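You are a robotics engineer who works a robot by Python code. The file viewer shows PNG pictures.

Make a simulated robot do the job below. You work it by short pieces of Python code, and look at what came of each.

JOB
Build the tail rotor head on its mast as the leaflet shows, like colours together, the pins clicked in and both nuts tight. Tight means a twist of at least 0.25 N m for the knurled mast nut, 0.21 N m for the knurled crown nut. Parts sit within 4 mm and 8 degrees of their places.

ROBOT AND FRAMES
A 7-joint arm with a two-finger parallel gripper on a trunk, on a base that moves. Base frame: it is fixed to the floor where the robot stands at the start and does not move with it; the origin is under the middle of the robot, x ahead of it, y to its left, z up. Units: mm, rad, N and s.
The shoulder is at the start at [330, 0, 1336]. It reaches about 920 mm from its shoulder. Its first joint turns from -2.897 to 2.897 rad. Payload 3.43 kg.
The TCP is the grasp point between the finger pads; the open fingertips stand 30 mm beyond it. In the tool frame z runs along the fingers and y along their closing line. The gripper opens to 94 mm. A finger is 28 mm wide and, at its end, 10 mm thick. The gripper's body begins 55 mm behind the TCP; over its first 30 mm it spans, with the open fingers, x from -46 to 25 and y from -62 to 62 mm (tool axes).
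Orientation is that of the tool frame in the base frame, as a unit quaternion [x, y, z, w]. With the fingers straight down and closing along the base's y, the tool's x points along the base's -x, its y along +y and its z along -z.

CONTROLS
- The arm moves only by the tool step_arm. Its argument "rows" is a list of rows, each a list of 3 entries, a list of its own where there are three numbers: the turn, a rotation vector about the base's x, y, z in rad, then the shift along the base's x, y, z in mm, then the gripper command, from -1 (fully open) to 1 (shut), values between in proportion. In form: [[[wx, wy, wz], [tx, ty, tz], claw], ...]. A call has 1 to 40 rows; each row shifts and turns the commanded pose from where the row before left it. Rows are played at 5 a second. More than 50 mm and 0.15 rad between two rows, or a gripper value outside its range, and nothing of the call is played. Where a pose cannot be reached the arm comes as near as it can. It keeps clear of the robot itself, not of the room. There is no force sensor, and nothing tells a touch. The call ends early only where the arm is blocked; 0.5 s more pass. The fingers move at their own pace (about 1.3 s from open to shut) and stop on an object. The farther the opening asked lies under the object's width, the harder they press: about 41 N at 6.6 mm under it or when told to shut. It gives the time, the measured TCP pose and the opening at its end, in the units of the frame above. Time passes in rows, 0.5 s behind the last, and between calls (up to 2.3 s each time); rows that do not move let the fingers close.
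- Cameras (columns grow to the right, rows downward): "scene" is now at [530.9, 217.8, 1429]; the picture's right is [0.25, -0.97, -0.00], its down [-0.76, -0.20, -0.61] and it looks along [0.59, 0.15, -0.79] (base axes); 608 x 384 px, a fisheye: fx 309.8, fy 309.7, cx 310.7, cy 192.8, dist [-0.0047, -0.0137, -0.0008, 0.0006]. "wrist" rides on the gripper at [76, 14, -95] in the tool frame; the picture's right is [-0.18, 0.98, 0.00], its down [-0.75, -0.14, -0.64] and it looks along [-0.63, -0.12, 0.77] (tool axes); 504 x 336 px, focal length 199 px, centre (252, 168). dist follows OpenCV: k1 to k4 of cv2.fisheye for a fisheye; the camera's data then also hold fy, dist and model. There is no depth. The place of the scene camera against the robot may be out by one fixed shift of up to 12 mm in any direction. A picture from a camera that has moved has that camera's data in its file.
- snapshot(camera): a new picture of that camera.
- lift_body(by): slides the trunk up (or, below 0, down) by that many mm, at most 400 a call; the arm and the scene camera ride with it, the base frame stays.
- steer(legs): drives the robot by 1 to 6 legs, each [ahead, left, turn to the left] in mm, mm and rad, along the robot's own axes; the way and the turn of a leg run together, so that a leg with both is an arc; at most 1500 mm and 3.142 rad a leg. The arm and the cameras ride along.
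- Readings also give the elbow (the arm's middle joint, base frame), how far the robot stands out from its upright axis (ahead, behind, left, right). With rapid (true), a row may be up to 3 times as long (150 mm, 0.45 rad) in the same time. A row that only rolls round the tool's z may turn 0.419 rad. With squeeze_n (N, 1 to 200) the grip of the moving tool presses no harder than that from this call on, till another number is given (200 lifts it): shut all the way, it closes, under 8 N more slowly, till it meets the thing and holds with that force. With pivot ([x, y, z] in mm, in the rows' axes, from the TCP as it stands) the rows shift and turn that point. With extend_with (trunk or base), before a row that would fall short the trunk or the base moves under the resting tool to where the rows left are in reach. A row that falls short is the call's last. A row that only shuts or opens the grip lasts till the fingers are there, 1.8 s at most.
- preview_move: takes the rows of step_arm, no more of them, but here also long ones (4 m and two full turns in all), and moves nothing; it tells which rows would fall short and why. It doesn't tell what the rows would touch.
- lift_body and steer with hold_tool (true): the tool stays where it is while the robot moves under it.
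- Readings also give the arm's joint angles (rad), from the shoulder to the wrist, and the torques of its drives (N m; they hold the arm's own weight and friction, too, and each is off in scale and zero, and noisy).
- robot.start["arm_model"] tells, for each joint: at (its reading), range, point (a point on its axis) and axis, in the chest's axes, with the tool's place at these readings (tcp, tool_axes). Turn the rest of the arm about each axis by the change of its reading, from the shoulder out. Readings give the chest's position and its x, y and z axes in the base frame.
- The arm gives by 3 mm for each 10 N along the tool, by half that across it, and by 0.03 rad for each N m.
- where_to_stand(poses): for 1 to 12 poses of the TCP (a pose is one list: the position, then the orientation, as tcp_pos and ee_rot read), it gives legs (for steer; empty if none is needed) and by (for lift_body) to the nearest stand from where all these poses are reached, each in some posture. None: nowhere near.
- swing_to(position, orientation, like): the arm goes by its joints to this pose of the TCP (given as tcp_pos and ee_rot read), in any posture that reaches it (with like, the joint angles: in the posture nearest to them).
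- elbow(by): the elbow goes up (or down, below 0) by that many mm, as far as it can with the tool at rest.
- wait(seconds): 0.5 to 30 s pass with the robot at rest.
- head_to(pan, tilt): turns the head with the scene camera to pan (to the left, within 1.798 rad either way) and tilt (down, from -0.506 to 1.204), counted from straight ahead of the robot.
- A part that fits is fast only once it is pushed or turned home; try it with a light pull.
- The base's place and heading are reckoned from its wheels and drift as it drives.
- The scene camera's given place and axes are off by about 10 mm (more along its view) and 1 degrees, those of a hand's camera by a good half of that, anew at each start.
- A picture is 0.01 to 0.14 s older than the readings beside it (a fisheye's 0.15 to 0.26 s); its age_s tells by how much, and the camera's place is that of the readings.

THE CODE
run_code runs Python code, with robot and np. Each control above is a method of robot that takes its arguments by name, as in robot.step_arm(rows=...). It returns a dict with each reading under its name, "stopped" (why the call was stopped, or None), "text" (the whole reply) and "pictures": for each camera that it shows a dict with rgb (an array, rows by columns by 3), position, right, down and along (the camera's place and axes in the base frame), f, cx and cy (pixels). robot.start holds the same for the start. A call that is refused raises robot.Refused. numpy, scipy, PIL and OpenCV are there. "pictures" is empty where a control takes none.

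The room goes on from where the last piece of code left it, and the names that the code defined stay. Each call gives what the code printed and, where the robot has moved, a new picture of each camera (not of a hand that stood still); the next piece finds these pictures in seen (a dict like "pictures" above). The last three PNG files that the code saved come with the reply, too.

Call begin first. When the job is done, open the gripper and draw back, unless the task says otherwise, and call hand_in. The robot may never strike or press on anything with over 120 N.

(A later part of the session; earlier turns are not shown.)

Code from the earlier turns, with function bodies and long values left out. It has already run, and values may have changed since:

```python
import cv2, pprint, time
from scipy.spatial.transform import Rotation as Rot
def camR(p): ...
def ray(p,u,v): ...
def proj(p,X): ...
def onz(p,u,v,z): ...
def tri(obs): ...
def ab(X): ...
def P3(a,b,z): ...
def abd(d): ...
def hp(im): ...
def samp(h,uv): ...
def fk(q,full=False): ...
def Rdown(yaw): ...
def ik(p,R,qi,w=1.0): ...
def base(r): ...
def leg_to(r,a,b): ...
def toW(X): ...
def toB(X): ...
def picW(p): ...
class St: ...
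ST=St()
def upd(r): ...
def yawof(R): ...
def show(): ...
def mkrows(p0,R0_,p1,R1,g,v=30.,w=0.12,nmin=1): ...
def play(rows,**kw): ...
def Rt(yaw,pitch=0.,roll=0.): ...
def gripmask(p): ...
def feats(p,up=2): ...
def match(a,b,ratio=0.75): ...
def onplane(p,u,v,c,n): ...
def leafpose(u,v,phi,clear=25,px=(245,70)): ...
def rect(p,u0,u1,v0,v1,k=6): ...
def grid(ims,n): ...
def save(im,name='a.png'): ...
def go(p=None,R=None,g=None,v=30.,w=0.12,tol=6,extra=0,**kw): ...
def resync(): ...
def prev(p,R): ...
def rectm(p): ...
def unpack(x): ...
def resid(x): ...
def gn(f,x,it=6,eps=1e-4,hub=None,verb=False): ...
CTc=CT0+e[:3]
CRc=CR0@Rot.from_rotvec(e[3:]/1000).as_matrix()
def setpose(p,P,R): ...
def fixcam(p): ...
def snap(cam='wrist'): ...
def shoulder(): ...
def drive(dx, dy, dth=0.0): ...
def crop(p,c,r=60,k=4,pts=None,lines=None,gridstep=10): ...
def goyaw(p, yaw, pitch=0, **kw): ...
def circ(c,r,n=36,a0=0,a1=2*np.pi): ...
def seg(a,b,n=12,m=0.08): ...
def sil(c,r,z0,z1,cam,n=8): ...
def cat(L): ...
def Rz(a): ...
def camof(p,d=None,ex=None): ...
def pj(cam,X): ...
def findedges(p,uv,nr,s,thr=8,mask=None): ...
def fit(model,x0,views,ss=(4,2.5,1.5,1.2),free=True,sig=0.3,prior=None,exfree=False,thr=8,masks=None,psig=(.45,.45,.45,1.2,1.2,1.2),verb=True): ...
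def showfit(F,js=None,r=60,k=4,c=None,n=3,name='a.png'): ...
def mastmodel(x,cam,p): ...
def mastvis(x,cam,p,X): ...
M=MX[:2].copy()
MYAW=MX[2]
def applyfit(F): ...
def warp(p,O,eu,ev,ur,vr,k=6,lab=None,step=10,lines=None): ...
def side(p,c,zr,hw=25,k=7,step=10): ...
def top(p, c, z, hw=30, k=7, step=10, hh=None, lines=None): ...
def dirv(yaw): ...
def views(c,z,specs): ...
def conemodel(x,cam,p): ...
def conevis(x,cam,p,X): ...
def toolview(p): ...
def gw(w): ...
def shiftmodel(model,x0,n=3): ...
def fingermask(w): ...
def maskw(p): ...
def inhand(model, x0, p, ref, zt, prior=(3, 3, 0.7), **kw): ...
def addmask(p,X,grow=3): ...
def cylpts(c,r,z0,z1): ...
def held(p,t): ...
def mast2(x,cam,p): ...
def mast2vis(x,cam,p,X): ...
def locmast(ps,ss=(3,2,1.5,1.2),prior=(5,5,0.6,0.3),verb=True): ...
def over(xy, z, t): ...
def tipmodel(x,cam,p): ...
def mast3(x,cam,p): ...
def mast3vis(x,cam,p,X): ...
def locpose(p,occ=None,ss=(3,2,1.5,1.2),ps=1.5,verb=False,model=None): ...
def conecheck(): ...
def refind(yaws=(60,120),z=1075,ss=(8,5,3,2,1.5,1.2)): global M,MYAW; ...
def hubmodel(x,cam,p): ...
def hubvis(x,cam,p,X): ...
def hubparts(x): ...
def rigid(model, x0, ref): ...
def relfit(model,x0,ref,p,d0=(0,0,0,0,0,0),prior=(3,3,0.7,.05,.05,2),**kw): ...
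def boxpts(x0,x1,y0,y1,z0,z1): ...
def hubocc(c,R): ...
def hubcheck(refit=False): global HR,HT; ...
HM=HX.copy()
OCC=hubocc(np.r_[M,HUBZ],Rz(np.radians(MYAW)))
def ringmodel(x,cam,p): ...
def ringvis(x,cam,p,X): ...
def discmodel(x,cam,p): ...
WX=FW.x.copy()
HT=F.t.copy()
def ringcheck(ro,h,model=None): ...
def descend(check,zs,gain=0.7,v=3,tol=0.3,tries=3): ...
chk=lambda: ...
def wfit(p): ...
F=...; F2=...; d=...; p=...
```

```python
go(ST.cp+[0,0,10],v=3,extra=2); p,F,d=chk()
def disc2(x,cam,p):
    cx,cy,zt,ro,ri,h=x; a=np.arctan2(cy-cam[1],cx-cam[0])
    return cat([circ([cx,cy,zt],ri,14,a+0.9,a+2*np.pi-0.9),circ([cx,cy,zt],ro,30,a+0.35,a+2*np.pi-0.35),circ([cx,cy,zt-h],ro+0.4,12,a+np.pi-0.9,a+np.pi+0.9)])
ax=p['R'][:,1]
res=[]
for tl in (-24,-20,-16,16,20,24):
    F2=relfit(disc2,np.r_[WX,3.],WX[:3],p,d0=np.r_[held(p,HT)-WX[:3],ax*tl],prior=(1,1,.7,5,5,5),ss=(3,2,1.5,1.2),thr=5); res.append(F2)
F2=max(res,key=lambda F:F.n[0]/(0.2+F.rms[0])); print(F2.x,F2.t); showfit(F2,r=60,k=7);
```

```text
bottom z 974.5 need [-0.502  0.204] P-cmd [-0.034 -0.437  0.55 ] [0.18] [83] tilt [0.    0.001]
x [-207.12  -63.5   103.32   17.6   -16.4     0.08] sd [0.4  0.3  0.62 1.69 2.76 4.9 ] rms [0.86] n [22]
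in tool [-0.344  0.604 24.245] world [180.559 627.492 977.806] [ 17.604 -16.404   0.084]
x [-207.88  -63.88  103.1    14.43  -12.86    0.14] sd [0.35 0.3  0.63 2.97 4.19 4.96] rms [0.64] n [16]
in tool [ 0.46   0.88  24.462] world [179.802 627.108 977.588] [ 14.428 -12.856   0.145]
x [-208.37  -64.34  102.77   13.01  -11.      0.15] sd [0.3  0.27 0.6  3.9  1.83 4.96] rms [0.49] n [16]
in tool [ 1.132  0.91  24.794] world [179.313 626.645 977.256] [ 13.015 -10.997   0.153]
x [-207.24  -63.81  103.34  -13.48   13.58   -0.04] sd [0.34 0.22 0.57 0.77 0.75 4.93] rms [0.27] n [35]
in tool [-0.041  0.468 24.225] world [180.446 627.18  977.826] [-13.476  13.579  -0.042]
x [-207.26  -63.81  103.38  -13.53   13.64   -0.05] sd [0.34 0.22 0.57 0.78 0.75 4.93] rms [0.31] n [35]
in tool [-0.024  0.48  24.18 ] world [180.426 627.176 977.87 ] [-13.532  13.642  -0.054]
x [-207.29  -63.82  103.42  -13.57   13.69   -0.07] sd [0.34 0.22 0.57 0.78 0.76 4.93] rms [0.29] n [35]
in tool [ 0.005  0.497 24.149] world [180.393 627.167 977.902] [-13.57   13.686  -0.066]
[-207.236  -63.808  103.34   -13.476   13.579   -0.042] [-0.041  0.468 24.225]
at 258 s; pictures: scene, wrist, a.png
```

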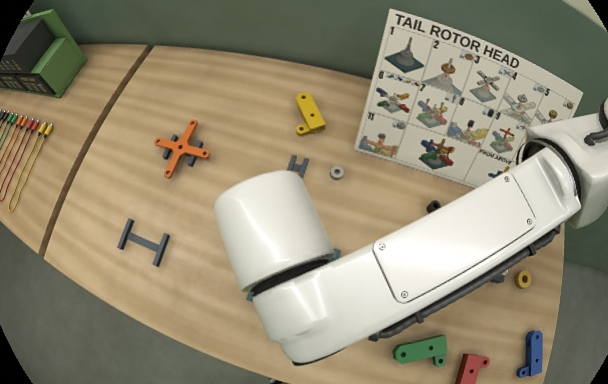

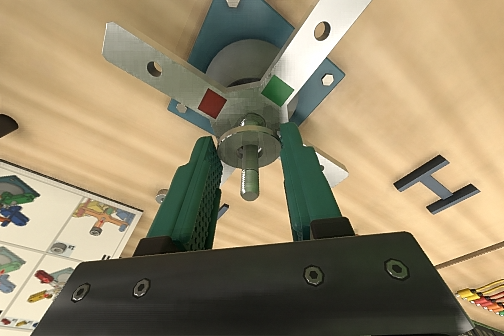

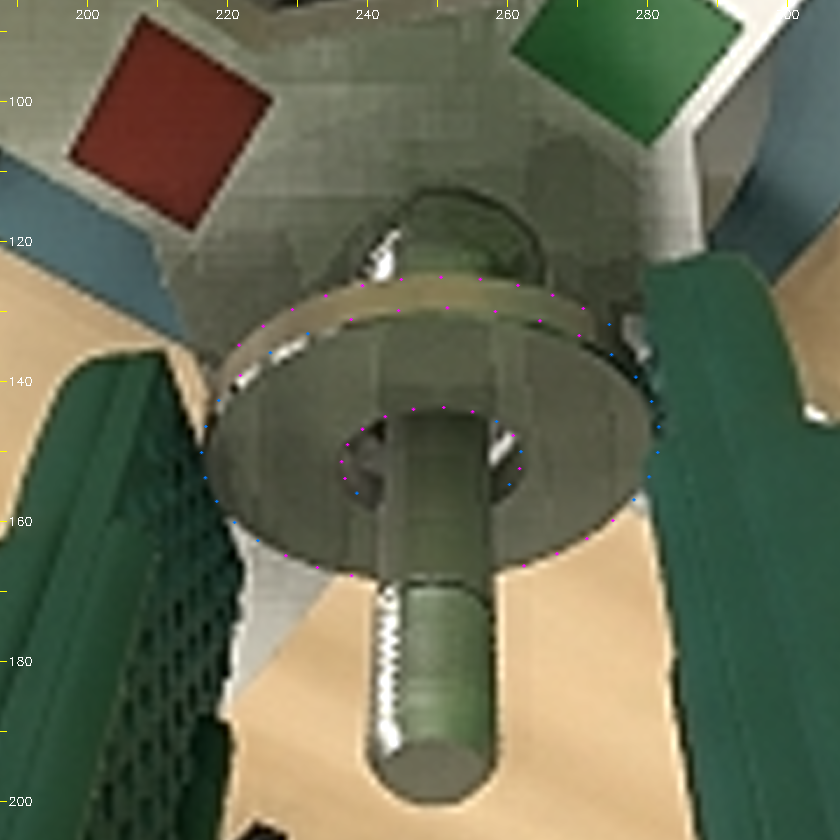

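```python
HT=F2.t.copy(); HR=F2.tR.copy()
def gorot(Rn,t,dp=(0,0,0),w=0.06,**kw):
    # turn about the tool point t, in short pieces
    c=ST.cp+ST.cR@t; rv=Rot.from_matrix(Rn@ST.cR.T).as_rotvec(); n=int(max(1,np.ceil(np.linalg.norm(rv)/w))); rows=[]; p0,R0_=ST.cp.copy(),ST.cR.copy(); Rs=ST.cR.copy()
    for i in range(1,n+1):
        R=Rot.from_rotvec(rv*i/n).as_matrix()@Rs; p1=c+np.asarray(dp)*i/n-R@t
        rows+=mkrows(p0,R0_,p1,R,ST.g,50,0.15); p0,R0_=p1,R
    rows+=[[[0,0,0],[0,0,0],float(ST.g)]]*2
    play(rows,**kw); ST.cp,ST.cR=p0,R0_
def levelrot(n):
    a=np.cross(n,[0,0,1.]); s_=np.linalg.norm(a); return Rot.from_rotvec(a/max(s_,1e-9)*np.arcsin(s_)).as_matrix()
gorot(levelrot((p['R']@HR)[:,2])@ST.cR,HT,dp=(-0.5,0.1,0))
def wchk():
    global HT,HR
    p=snap(); c=held(p,HT); F=locpose(p,[cylpts(c,22,c[2]-3,c[2])])
    F2=relfit(disc2,np.r_[WX,3.],WX[:3],p,d0=np.r_[held(p,HT)-WX[:3],np.degrees(Rot.from_matrix(p['R']@HR).as_rotvec())],prior=(1,1,.3,5,5,5),ss=(2,1.5,1.2),thr=5,verb=False)
    hb=held(p,HT); d=M-hb[:2]; print('   bottom z',round(hb[2]-3,1),'need',d,'P-cmd',p['P']-ST.cp,F.rms,F.n,'up',F2.Ro[:,2]); ST.F2=F2
    return p,F,d
p,F,d=wchk(); save(np.hstack([showfit(F,r=120,k=3,c=[M[0],M[1],950],name=None),showfit(ST.F2,r=60,k=6,name=None)]))
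```

```text
in tool [-0.009  0.496 24.192] world [178.693 626.731 978.646] [-0.015 -0.589  0.141]
   bottom z 975.6 need [0.783 0.538] P-cmd [-1.356 -0.976  1.315] [0.21] [70] up [-0.01  0.    1.  ]
at 260 s; pictures: scene, wrist, a.png
```

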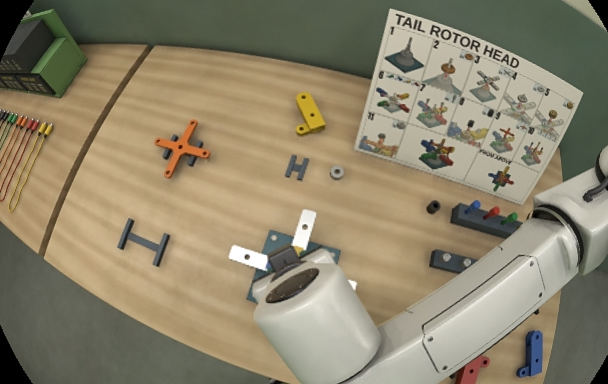

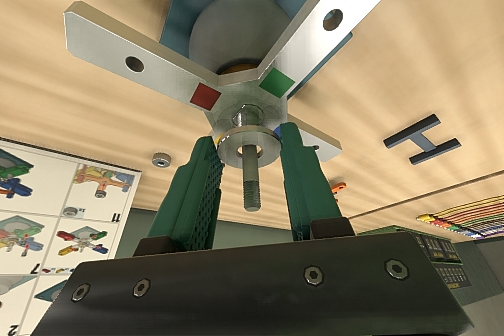

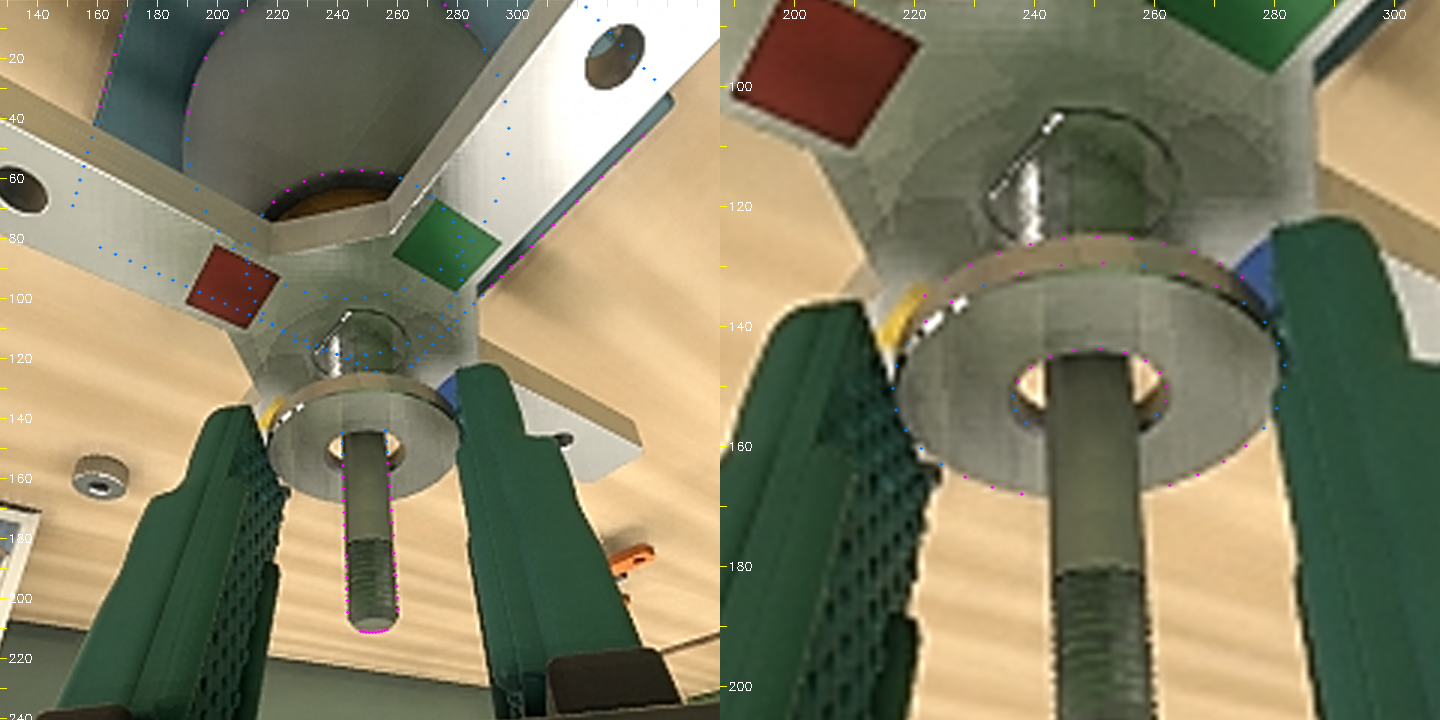

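```python
def quiet():
    p=snap(); c=held(p,HT); F=locpose(p,[cylpts(c,22,c[2]-3,c[2])],ss=(2,1.5,1.2)); return p
c0=ST.cp.copy(); 
for stp in [(0.3,0,0)]*6+[(0,0.3,0)]*5+[(-0.3,0,0)]*5+[(0,-0.3,0)]*3+[(0,0,-0.5)]*6:
    go(ST.cp+stp,extra=1); p=quiet(); print((ST.cp-c0).round(2),(held(p,HT)-np.r_[M,0]).round(2),(p['P']-ST.cp).round(2),ST.q)
```

```text
[0.3 0.  0. ] [ -0.8   -0.47 978.55] [-1.67 -0.9   1.24] [ 0.293  1.262 -2.339  2.459  0.429 -1.407  1.627]
[0.6 0.  0. ] [ -0.77  -0.48 978.55] [-1.94 -0.91  1.24] [ 0.293  1.264 -2.339  2.459  0.429 -1.407  1.627]
[0.9 0.  0. ] [  0.3   -0.08 978.01] [-1.15 -0.48  0.72] [ 0.293  1.264 -2.337  2.456  0.431 -1.403  1.623]
[1.2 0.  0. ] [  0.26  -0.14 978.08] [-1.51 -0.56  0.78] [ 0.293  1.264 -2.337  2.456  0.431 -1.403  1.623]
[1.5 0.  0. ] [  0.31  -0.11 978.07] [-1.74 -0.52  0.77] [ 0.293  1.264 -2.337  2.456  0.431 -1.403  1.623]
[1.8 0.  0. ] [  0.33  -0.1  978.06] [-2.01 -0.51  0.76] [ 0.293  1.264 -2.337  2.456  0.431 -1.403  1.623]
[1.8 0.3 0. ] [  0.33  -0.12 978.06] [-2.02 -0.83  0.76] [ 0.293  1.264 -2.337  2.456  0.431 -1.403  1.623]
[1.8 0.6 0. ] [  0.32  -0.13 978.06] [-2.03 -1.14  0.77] [ 0.293  1.264 -2.337  2.456  0.431 -1.403  1.623]
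[1.8 0.9 0. ] [  0.36  -0.11 978.05] [-1.99 -1.41  0.75] [ 0.293  1.264 -2.337  2.456  0.431 -1.403  1.623]
[1.8 1.2 0. ] [  0.29   0.16 977.8 ] [-2.   -1.41  0.52] [ 0.291  1.264 -2.334  2.452  0.438 -1.401  1.621]
[1.8 1.5 0. ] [  0.15   0.32 977.72] [-2.14 -1.52  0.46] [ 0.29   1.264 -2.332  2.454  0.438 -1.403  1.621]
[1.5 1.5 0. ] [ -0.07   0.51 977.94] [-2.06 -1.32  0.68] [ 0.29   1.262 -2.332  2.454  0.44  -1.403  1.623]
[1.2 1.5 0. ] [  0.03   0.62 977.9 ] [-1.65 -1.22  0.64] [ 0.29   1.262 -2.332  2.454  0.44  -1.403  1.623]
[0.9 1.5 0. ] [ -0.33   0.78 978.22] [-1.78 -1.1   0.93] [ 0.283  1.271 -2.337  2.454  0.435 -1.4    1.635]
[0.6 1.5 0. ] [ -0.39   0.77 978.  ] [-1.56 -1.16  0.69] [ 0.284  1.269 -2.34   2.454  0.431 -1.398  1.635]
[0.3 1.5 0. ] [ -0.4    0.73 977.94] [-1.27 -1.2   0.64] [ 0.284  1.269 -2.34   2.454  0.431 -1.398  1.635]
[0.3 1.2 0. ] [ -0.41   0.71 977.94] [-1.28 -0.91  0.63] [ 0.284  1.269 -2.34   2.454  0.431 -1.398  1.635]
[0.3 0.9 0. ] [ -0.39   0.71 977.93] [-1.26 -0.62  0.62] [ 0.284  1.269 -2.34   2.454  0.431 -1.398  1.635]
[0.3 0.6 0. ] [ -1.01   0.52 978.45] [-1.89 -0.5   1.15] [ 0.284  1.269 -2.34   2.456  0.429 -1.401  1.637]
[ 0.3  0.6 -0.5] [ -0.91   0.53 977.87] [-1.79 -0.5   1.07] [ 0.284  1.269 -2.342  2.454  0.429 -1.4    1.635]
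[ 0.3  0.6 -1. ] [ -0.83   0.57 977.74] [-1.7  -0.46  1.43] [ 0.284  1.267 -2.342  2.452  0.428 -1.398  1.635]
[ 0.3  0.6 -1.5] [ -0.57   0.58 977.02] [-1.44 -0.44  1.22] [ 0.284  1.267 -2.342  2.452  0.428 -1.398  1.634]
[ 0.3  0.6 -2. ] [ -0.6    0.5  976.89] [-1.47 -0.52  1.59] [ 0.284  1.267 -2.342  2.452  0.428 -1.398  1.634]
[ 0.3  0.6 -2.5] [ -0.35   0.6  976.41] [-1.22 -0.42  1.6 ] [ 0.286  1.267 -2.344  2.45   0.426 -1.396  1.634]
[ 0.3  0.6 -3. ] [ -0.39   0.58 976.42] [-1.26 -0.45  2.11] [ 0.286  1.267 -2.344  2.45   0.426 -1.396  1.634]
at 273 s; pictures: scene, wrist
```

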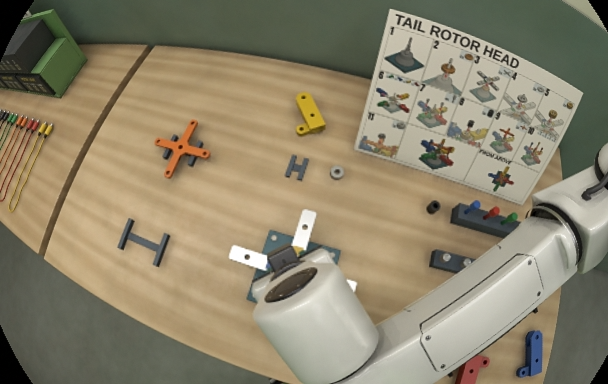

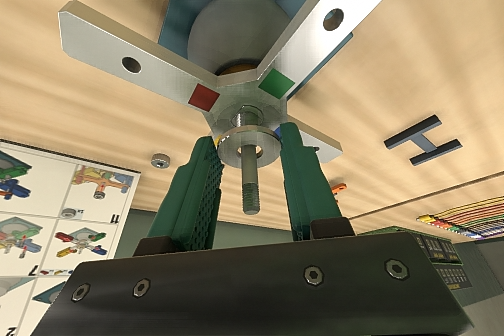

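```python
def servo(meas,z,tol=0.25,ztol=0.6,n=14,gain=0.6,verb=True):
    # meas() returns (dx,dy needed, present z)
    for i in range(n+1):
        d,zz=meas(); dz=z-zz
        if (np.linalg.norm(d)<tol and abs(dz)<ztol) or i==n: break
        go(ST.cp+np.r_[d*gain,dz*(0.85 if abs(dz)>ztol else 0.3)],v=max(2,abs(dz)/5),extra=1)
    if verb: print('servo',i,'need',d.round(2),'z',round(zz,2),'P-cmd',(ST.lp['P']-ST.cp).round(1))
    return d,zz
def wmeas():
    p=quiet(); ST.lp=p; c=held(p,HT); return M-c[:2],c[2]-3
def wtilt():
    p=ST.lp
    F2=relfit(disc2,np.r_[WX,3.],WX[:3],p,d0=np.r_[held(p,HT)-WX[:3],np.degrees(Rot.from_matrix(p['R']@HR).as_rotvec())],prior=(1,1,.3,5,5,5),ss=(2,1.5,1.2),thr=5,verb=False)
    return np.degrees(np.arccos(F2.Ro[2,2]))
d,z=servo(wmeas,970.9,tol=0.2,ztol=0.5)
for i in range(5):
    go(ST.cp+np.r_[d*0.5,-0.9],extra=1); d,z=wmeas(); t=wtilt(); print(d,z,t)
    if t>3.5: break
```

```text
servo 12 need [0.12 0.08] z 970.93 P-cmd [-3.6 -1.8  0.8]
in tool [ 0.67   1.039 24.03 ] world [178.508 627.078 973.867] [-2.776  3.867  0.189]
[0.097 0.067] 970.9206060112821 4.760557660533797
at 279 s; pictures: scene, wrist
```

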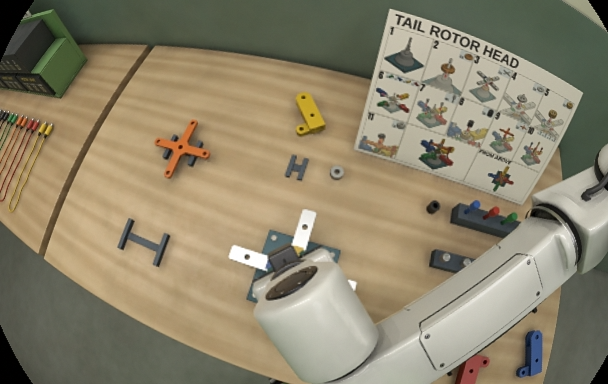

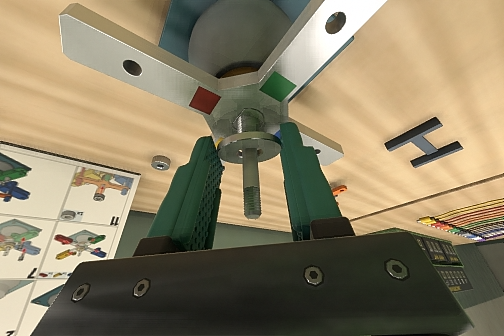

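```python
pc_=ST.lp
go(ST.cp+[-2,-1,6],v=3,extra=2); p=quiet(); print(held(p,HT),p['P']-ST.cp)
save(np.hstack([crop(q,(250,150),50,7) for q in (pc_,p)]))
save(np.hstack([side(q,M,(940,1000),30,11) for q in (pc_,p)]),'b.png')
```

```text
[179.556 627.094 979.238] [-1.667 -0.921  0.966]
at 280 s; pictures: scene, wrist, a.png, b.png
```

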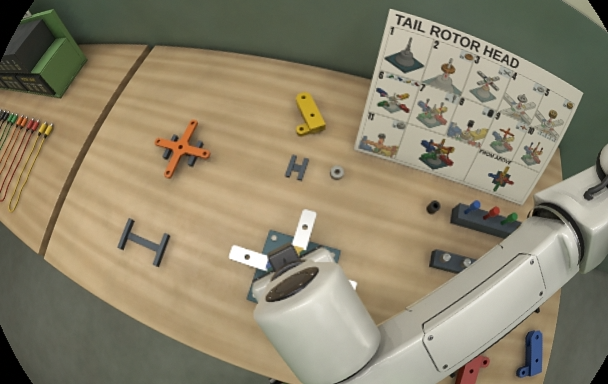

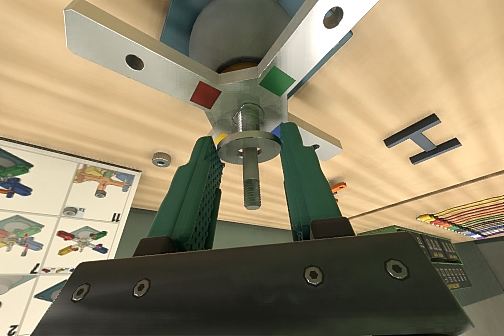

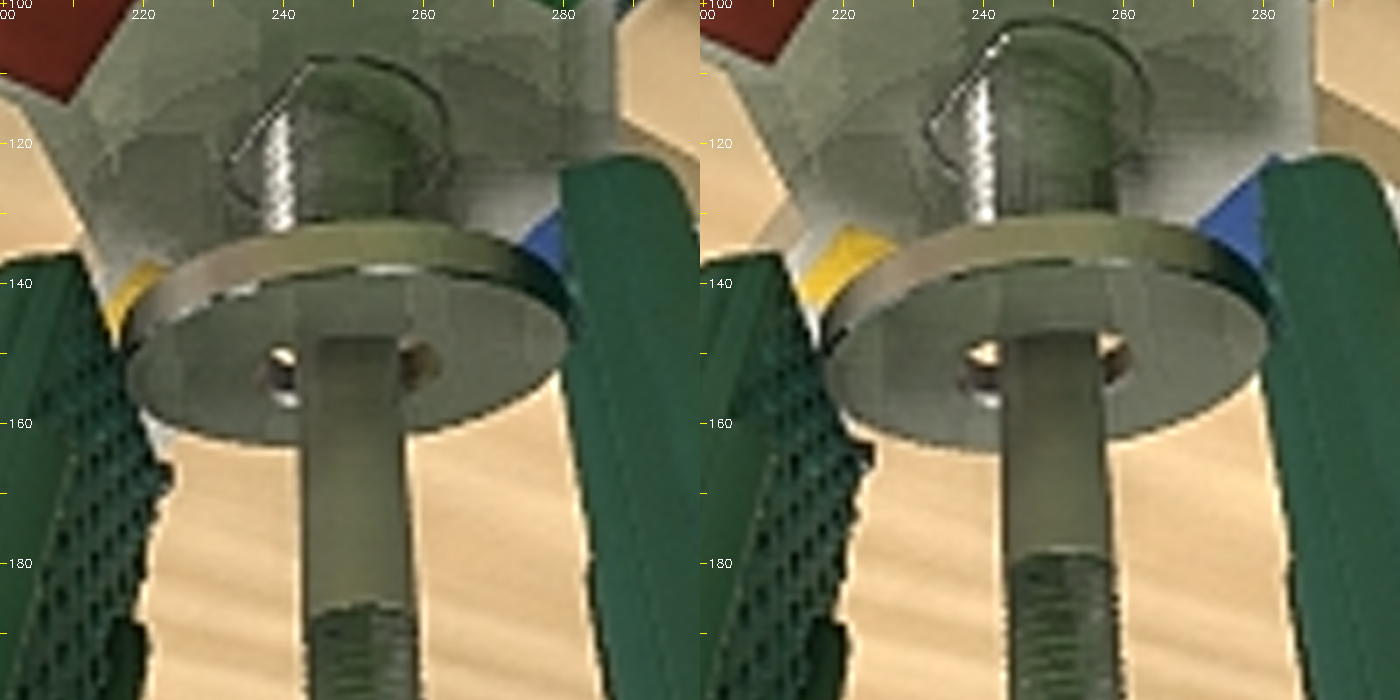

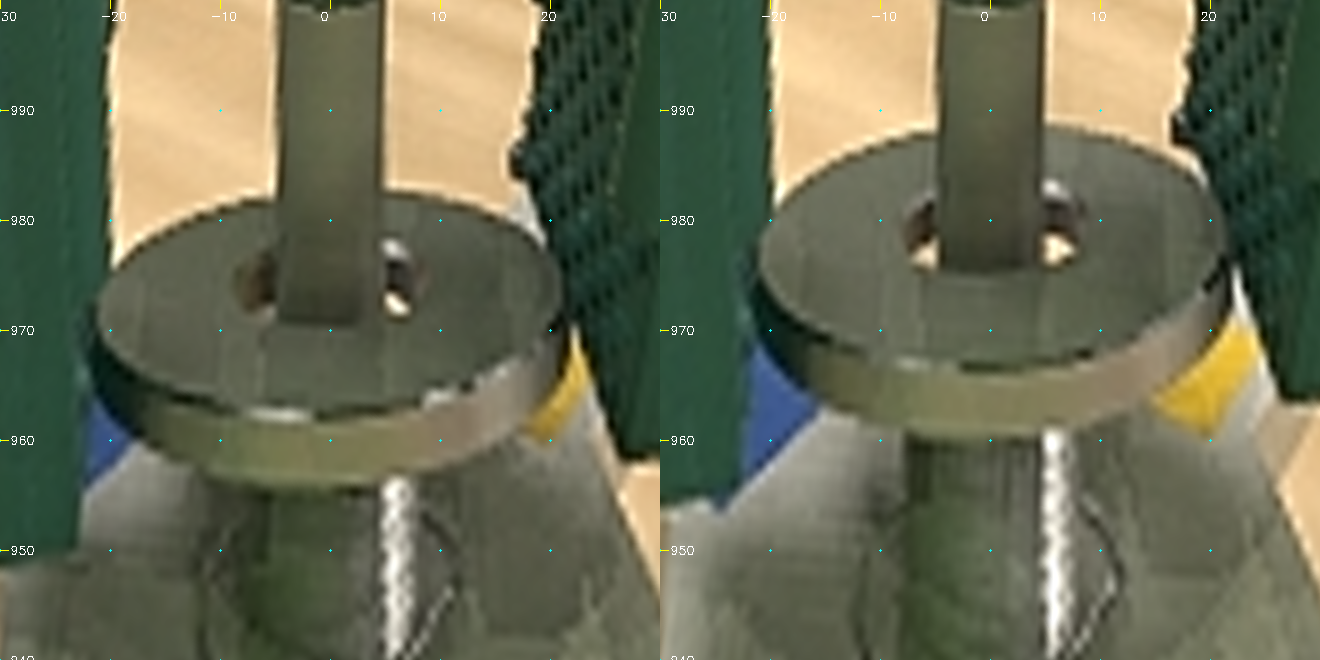

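```python
def wfit2(p,tl=0,zp=1.0):
    R0_=Rot.from_rotvec(p['R'][:,1]*np.radians(tl)).as_matrix()@p['R']@HR
    return relfit(disc2,np.r_[WX,3.8],WX[:3],p,d0=np.r_[held(p,HT)-WX[:3],np.degrees(Rot.from_matrix(R0_).as_rotvec())],prior=(1,1,zp,5,5,5),ss=(3,2,1.5,1.2),thr=5)
F2=wfit2(p,9); showfit(F2,r=50,k=8)
HT=F2.t.copy(); HR=F2.tR.copy()
gorot(levelrot((p['R']@HR)[:,2])@ST.cR,HT,dp=(0,0,3))
dv_=dirv(46); dl_=dirv(136); c0=ST.cp.copy()
def rep(lbl):
    p=quiet(); c=held(p,HT); e=c-np.r_[M,0]; k=p['P']-ST.cp
    print(lbl,'along %.2f lat %.2f z %.1f'%(e@dv_,e@dl_,c[2]),' P-cmd along %.2f lat %.2f'%(k@dv_,k@dl_)); return p
p=rep('start')
for a in (3,4.5,5.5,0,-3,-4.5,-5.5,0):
    go(c0+a*dv_,v=1.5,extra=1); p=rep(a)
F2=wfit2(p)
```

```text
x [-207.62  -63.75  104.92   -8.41    7.62    0.06] sd [0.56 0.47 0.53 0.51 0.57 4.98] rms [0.24] n [39]
in tool [-0.524  0.209 24.224] world [180.058 627.243 979.401] [-8.409  7.622  0.064]
start along -0.56 lat -0.47 z 982.6  P-cmd along -2.73 lat 0.42
3 along -0.26 lat -0.38 z 982.4  P-cmd along -5.31 lat 0.48
4.5 along 1.23 lat -0.34 z 982.0  P-cmd along -5.29 lat 0.53
5.5 along 4.57 lat -0.44 z 982.5  P-cmd along -3.06 lat 0.46
0 along -0.04 lat -0.05 z 982.5  P-cmd along -2.21 lat 0.90
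-3 along -2.90 lat -0.91 z 982.9  P-cmd along -2.10 lat 0.04
-4.5 along -2.83 lat 0.48 z 982.5  P-cmd along -0.58 lat 1.38
-5.5 along -3.28 lat 0.44 z 982.5  P-cmd along -0.06 lat 1.39
0 along -0.34 lat -0.76 z 982.0  P-cmd along -2.50 lat 0.16
x [-208.62  -63.57  107.07   -3.94    1.21    0.14] sd [0.69 0.55 0.43 0.51 0.51 5.  ] rms [0.33] n [23]
in tool [-0.386  1.398 24.675] world [179.063 627.413 981.553] [-3.938  1.207  0.143]
at 289 s; pictures: scene, wrist, a.png
```

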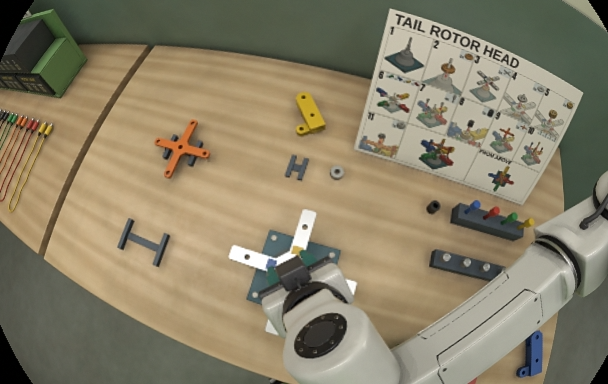

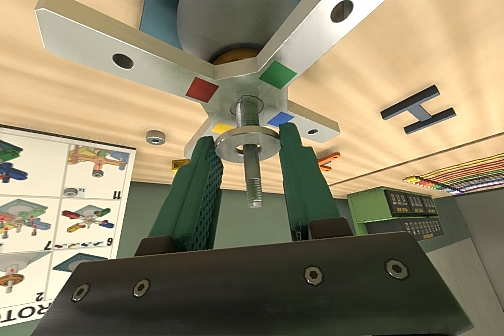

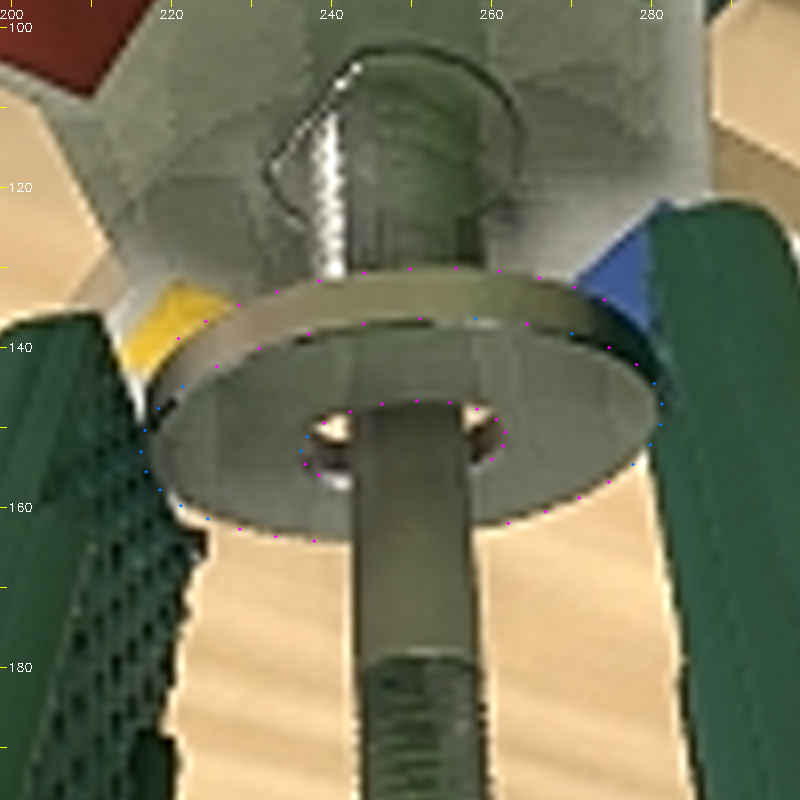

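```python
ALL=[]
_snap0=snap
def snap(cam='wrist'):
    p=_snap0(cam); ALL.append(p); return p
go(ST.cp+[0,0,-7],v=2,extra=1)
p=snap(); c=held(p,HT); print('by readings',c-np.r_[M,0]); p=quiet(); print('by picture',held(p,HT)-np.r_[M,0])
go(ST.cp+np.r_[(M-c[:2])*0.7-0.4*dv_[:2],-1],extra=1)
p=snap(); c=held(p,HT); print('by readings',c-np.r_[M,0]); p=quiet(); print('by picture',held(p,HT)-np.r_[M,0])
go(g=gw(58),extra=4); p=snap(); save(crop(p,(250,140),70,6))
```

```text
by readings [  1.532   0.696 975.014]
by picture [  0.289  -0.377 975.401]
by readings [  1.063   1.133 974.757]
by picture [  0.192  -0.139 974.485]
at 292 s; pictures: scene, wrist, a.png
```

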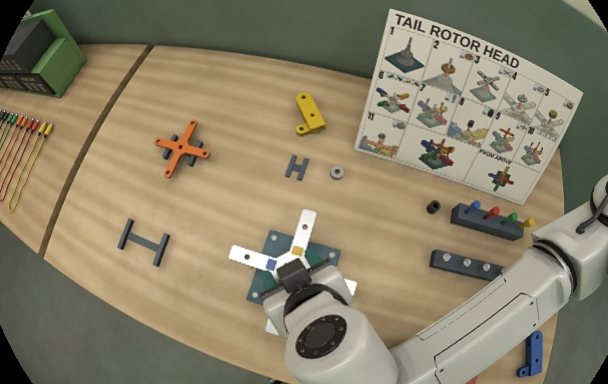

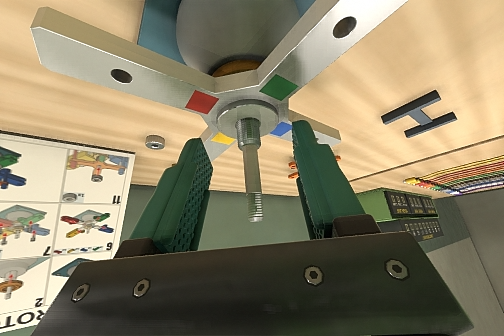

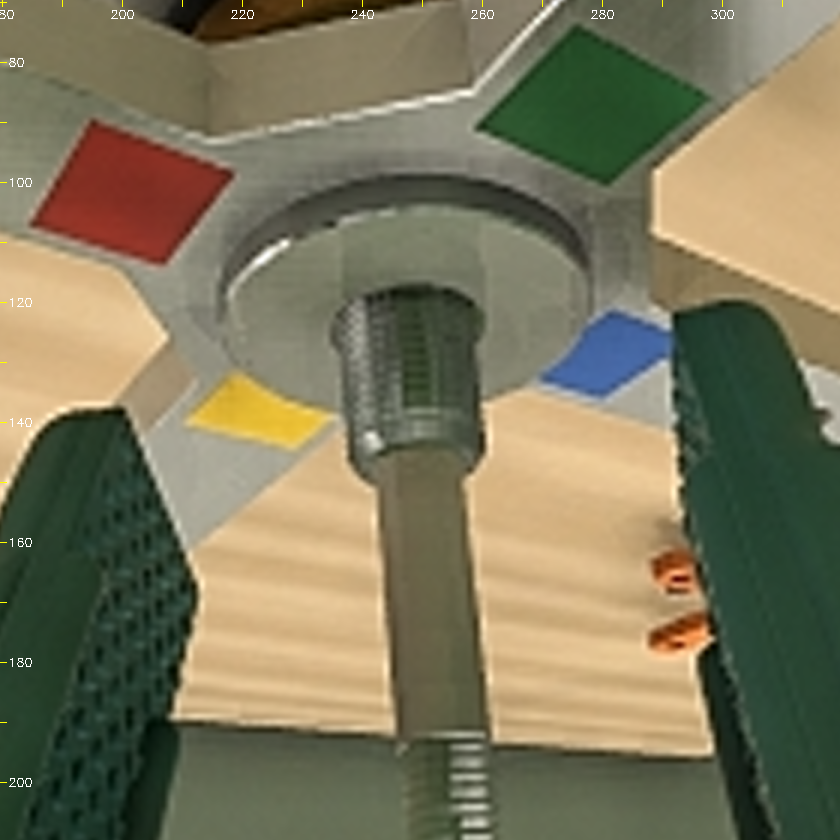

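```python
go(ST.cp+[0,0,90],v=12); ST.yaw=46
goyaw(np.r_[M,1065],45,g=-1)
go(np.r_[M,1010],v=12)
JV=[]
for y in (45,135,225,270,180,90,0):
    goyaw(np.r_[M,1010],y,extra=2); JV.append(snap())
go(np.r_[M,1070],v=15)
def worldmodel_x(x,cam,p):
    # x: mast dx,dy,dz ; hub dx,dy,dz,dyaw, tiltx,tilty
    X1,T1=mast3([],cam-x[:3],p); X2,T2=rigid(hubmodel,HM,HM[:3])(np.r_[x[3:6],x[7],x[8],x[6]],cam,p)
    return np.vstack([X1+x[:3],X2[32:]]),np.vstack([T1,T2[32:]])
def worldvis_x(x,cam,p,X):
    n=len(mast3([],cam,p)[0]); ok1=mast3vis([],cam-x[:3],p,X[:n]-x[:3])
    X2=hubmodel(HM,cam,p)[0]; ok2=hubvis(HM,cam,p,X2)[32:]
    d=np.r_[M-cam[:2],0]; d/=np.linalg.norm(d); rel=X[n:]-np.r_[M,0]; ok2&=~((rel@d>0)&(np.abs(rel@[-d[1],d[0],0])<14))
    uv=proj(p,X[n:])
    for H in [h['X'] for h in p.get('occ',[])]+OCC2:
        hull=cv2.convexHull(proj(p,H).astype(np.float32))
        for k in np.where(ok2)[0]:
            if cv2.pointPolygonTest(hull,(float(uv[k,0]),float(uv[k,1])),True)>-2: ok2[k]=False
    return np.r_[ok1,ok2]
OCC2=[cylpts(M,22,945,950)]
worldmodel_x.vis=worldvis_x
FJ=fit(worldmodel_x,np.zeros(9),JV,ss=(3,2,1.5,1.2),prior=[2,2,2,2,2,2,2,1,1],exfree=True); print(FJ.ex); print(FJ.d.round(1))
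showfit(FJ,[0,5],r=140,k=2,c=[M[0],M[1],950]);
```

```text
Traceback (most recent call last):
  File "code62", line 2, in <module>
    go(ST.cp+[0,0,90],v=12); ST.yaw=46
    ~~^^^^^^^^^^^^^^^^^^^^^
  File "code18", line 11, in go
    raise RuntimeError('short %s %s\n%s'%(ST.err,ST.rerr,r['text'][:500]))
RuntimeError: short [ -0.176   1.807 -10.126] [-0.002 -0.001 -0.002]
time_s: 295.1
tcp_pos: [1298.0, 547.3, 1073.9]
ee_rot: [0.035, 0.964, -0.011, 0.262]
width: 58.0
joint angles: [1.279, 0.225, -2.546, 2.559, -0.134, -1.897, 0.438]
joint torques: [-3.01, 1.85, 1.11, 7.12, -0.63, 0.52, 0.12]
elbow: [946.8, 489.8, 1029.5]
out of reach, approached as far as the arm can: row 8 (row 8: joint 3, 4 at its end (1 is at the shoulder); short by 11.0 mm and 0.0 rad)
joints allow a turn about the tool's z of: [2.443, -3.316]
trunk travel left (down, up): [-591.0, 19.0]
robo
at 295 s; pictures: scene, wrist
```

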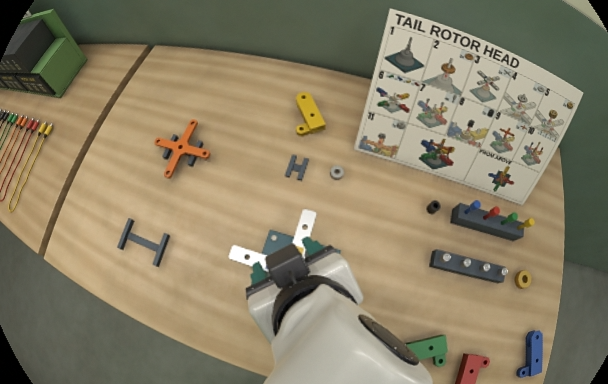

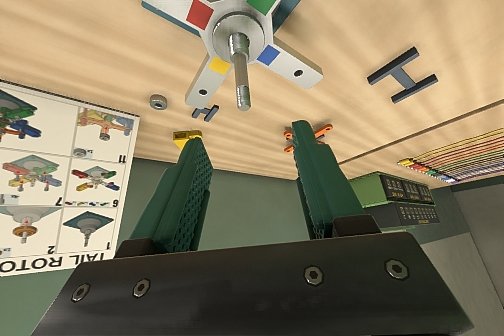

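```python
resync(); ST.yaw=46
try: goyaw(np.r_[M,1072],45,g=-1,w=0.08)
except RuntimeError as e: print(e)
show(); print(toW(ST.r['elbow']),ST.err)
if ST.r['elbow'][2]<1250:
    upd(robot.elbow(by=float(1290-ST.r['elbow'][2]))); show(); print(toW(ST.r['elbow']),ST.p-ST.cp)
```

```text
p [ 179.6  627.  1070.8] yaw 45.3 z-axis [ 0.027  0.027 -0.999] w 94.1 q [ 0.32  0.87 -1.73  2.46  0.94 -2.    1.25] t 297.3
[ 231.685  307.267 1153.1  ] [ 0.041 -0.257 -1.2  ]
p [ 179.6  627.  1070.4] yaw 45.4 z-axis [ 0.027  0.027 -0.999] w 94.1 q [ 0.25  1.32 -1.92  2.47  1.1  -1.56  1.48] t 298.9
[ 313.585  305.757 1290.1  ] [ 0.041 -0.257 -1.6  ]
at 299 s; pictures: scene, wrist
```

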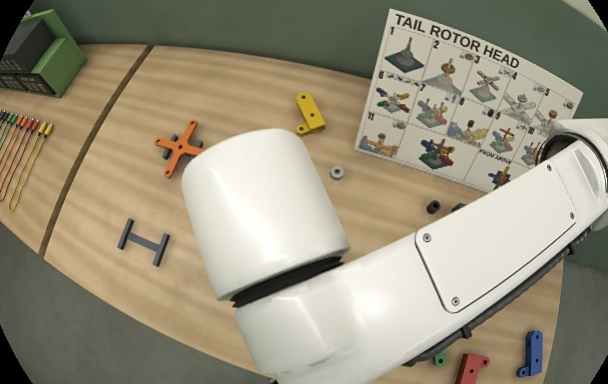

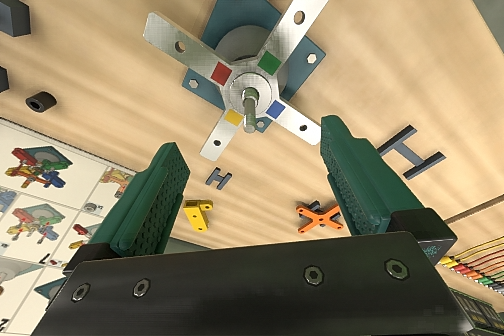

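```python
resync(); goyaw(np.r_[M,1085],45); show()
drive(0,-100); M_old=M.copy(); MYAW_old=MYAW
def moveworld(Mo,Yo):
    global OCC,OCC2
    R=Rz(np.radians(MYAW-Yo)); tf=lambda X:(X-np.r_[Mo,0])@R.T+np.r_[M,0]
    HM[:3]=tf(HM[:3]); HM[3]+=MYAW-Yo; OCC=[tf(o) for o in OCC]; OCC2=[tf(o) for o in OCC2]
OCC2=[cylpts(M,22,945,950)]
F=refind(yaws=(45,135)); moveworld(M_old,MYAW_old)
go(np.r_[M,1075]); go(np.r_[M,1010],v=12)
JV=[]
for y in (135,225,270,180,90,45,0):
    goyaw(np.r_[M,1010],y,extra=2); JV.append(snap())
go(np.r_[M,1070],v=15)
def worldmodel_x(x,cam,p):
    # x: mast dx,dy,dz ; hub dx,dy,dz,dyaw, tiltx,tilty
    X1,T1=mast3([],cam-x[:3],p); X2,T2=rigid(hubmodel,HM,HM[:3])(np.r_[x[3:6],x[7],x[8],x[6]],cam,p)
    return np.vstack([X1+x[:3],X2[32:]]),np.vstack([T1,T2[32:]])
def worldvis_x(x,cam,p,X):
    n=len(mast3([],cam,p)[0]); ok1=mast3vis([],cam-x[:3],p,X[:n]-x[:3])
    X2=hubmodel(HM,cam,p)[0]; ok2=hubvis(HM,cam,p,X2)[32:]
    d=np.r_[M-cam[:2],0]; d/=np.linalg.norm(d); rel=X[n:]-np.r_[M,0]; ok2&=~((rel@d>0)&(np.abs(rel@[-d[1],d[0],0])<14))
    uv=proj(p,X[n:])
    for H in [h['X'] for h in p.get('occ',[])]+OCC2:
        hull=cv2.convexHull(proj(p,H).astype(np.float32))
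        for k in np.where(ok2)[0]:
            if cv2.pointPolygonTest(hull,(float(uv[k,0]),float(uv[k,1])),True)>-2: ok2[k]=False
    return np.r_[ok1,ok2]
worldmodel_x.vis=worldvis_x
FJ=fit(worldmodel_x,np.zeros(9),JV,ss=(3,2,1.5,1.2),prior=[2,2,2,2,2,2,2,1,1],exfree=True); print(FJ.ex); print(FJ.d.round(1))
showfit(FJ,[0,4],r=140,k=2,c=[M[0],M[1],950]);
```

```text
p [ 179.9  626.9 1085.9] yaw 44.9 z-axis [ 0.001  0.004 -1.   ] w 94.1 q [ 0.24  1.33 -1.86  2.48  1.19 -1.58  1.48] t 299.4
base [-373.464  259.834    0.   ] 0.003 shoulder [ -43.513  262.659 1397.6  ]
x [ 0.2   1.11 -0.23] sd [0.34 0.34 0.12] rms [0.16, 0.16] n [88, 92]
M [179.729 628.393] 0.8255597214838424
x [-0.17  0.24 -0.14 -0.45 -0.13  0.34  0.14 -0.14 -0.05] sd [0.17 0.17 0.42 0.17 0.17 0.42 0.04 0.05 0.05] rms [0.18, 0.16, 0.13, 0.16, 0.17, 0.2, 0.16] n [277, 258, 223, 225, 226, 266, 216]
[-0.092 -0.434  0.009  0.43  -0.383  0.035]
[[-0.1 -0.1 -0.7 -0.6  0.5  0.8]
 [ 0.2 -0.1  0.4 -0.3  0.7  0.4]
 [-0.2  0.1  0.1  0.2  0.4  0.9]
 [-0.2  0.3  0.1 -0.9 -0.2 -1. ]
 [ 0.  -0.2 -0.1 -0.2 -0.3 -0.2]
 [ 0.4  0.1 -0.1 -0.6  0.5 -0.1]
 [-0.1 -0.2  0.3 -0.6  0.1 -0.9]]
at 326 s; pictures: scene, wrist, a.png
```

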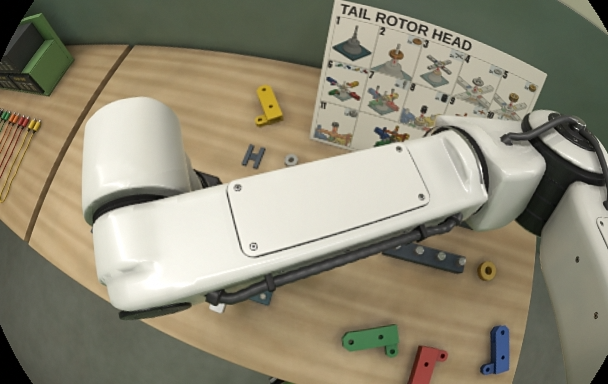

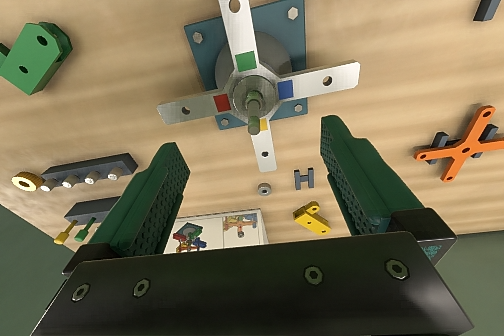

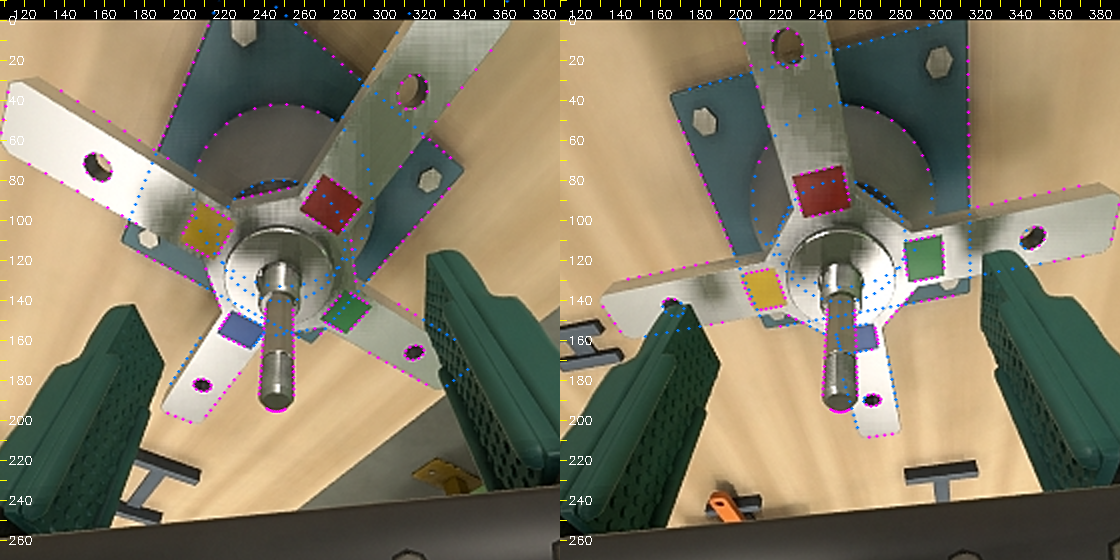

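```python
CTc=CTc+FJ.ex[:3]; CRc=CRc@Rot.from_rotvec(FJ.ex[3:]/1000).as_matrix()
M=M+FJ.x[:2]; HM[:3]+=FJ.x[3:6]-[0,0,FJ.x[2]]; HM[3]+=FJ.x[6]; print(M,HM[:4])
def world(x,cam,p):
    X1,T1=mast3([],cam,p); X2,T2=hubmodel(HM,cam,p); return np.vstack([X1,X2[32:]]),np.vstack([T1,T2[32:]])
world.vis=lambda x,cam,p,X: worldvis_x(np.zeros(9),cam,p,X)
nut0=np.array([270,150.])
goyaw([290,400,1070],60); goyaw(np.r_[nut0,1040],90); p=snap()
save(top(p,nut0,875,80,5,20)); show()
```

```text
[179.558 628.636] [179.276 628.263 945.777   0.967]
p [ 270.3  146.2 1038.5] yaw 90.3 z-axis [ 0.001  0.002 -1.   ] w 94.1 q [ 1.32  1.64 -2.22  2.44  1.09 -1.11 -0.36] t 330.9
at 331 s; pictures: scene, wrist, a.png
```

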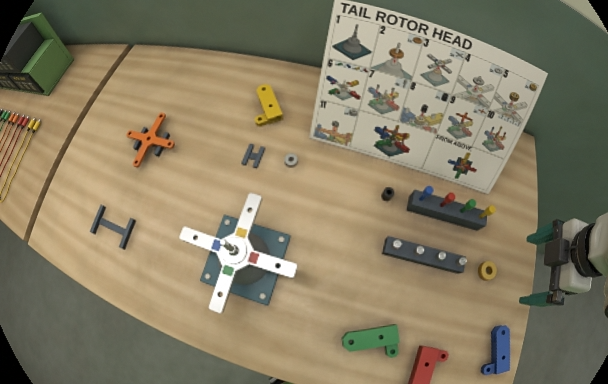

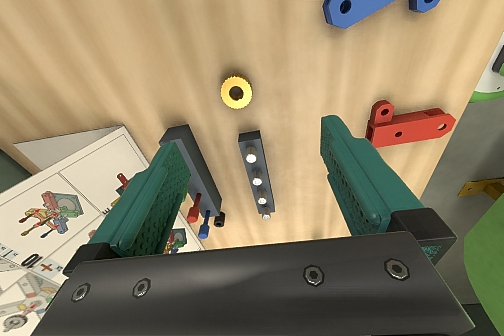

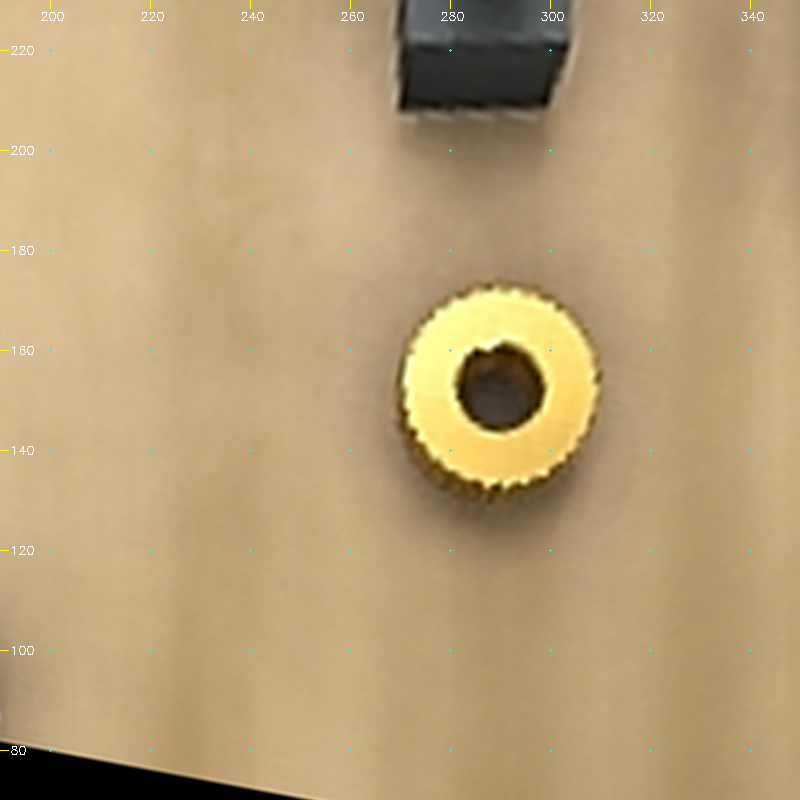

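```python
nut0=np.array([290,152.])
go(np.r_[nut0,965],g=gw(60))
NV=views(nut0,945,[(90,0,0),(180,0,0),(0,0,0),(-80,0,0)])
FN=fit(ringmodel,[290,152,876,20,9,16],NV,ss=(3,2,1.5,1.2),prior=[5,5,4,2,2,3],thr=5); NX=FN.x.copy(); print(FN.d.round(1))
showfit(FN,r=40,k=5,n=4);
```

```text
x [289.45 153.13 875.29  19.33   8.86  16.55] sd [0.24 0.24 0.52 0.07 0.06 0.35] rms [0.28, 0.53, 0.37, 0.23] n [61, 60, 61, 63]
[[ 0.   0.2  0.4  0.1 -0.1 -0. ]
 [ 0.  -0.1 -0.2 -0.1 -0.1 -0. ]
 [-0.3  0.  -0.  -0.   0.1  0. ]
 [ 0.3 -0.1 -0.1 -0.1 -0.1 -0. ]]
at 346 s; pictures: scene, wrist, a.png
```

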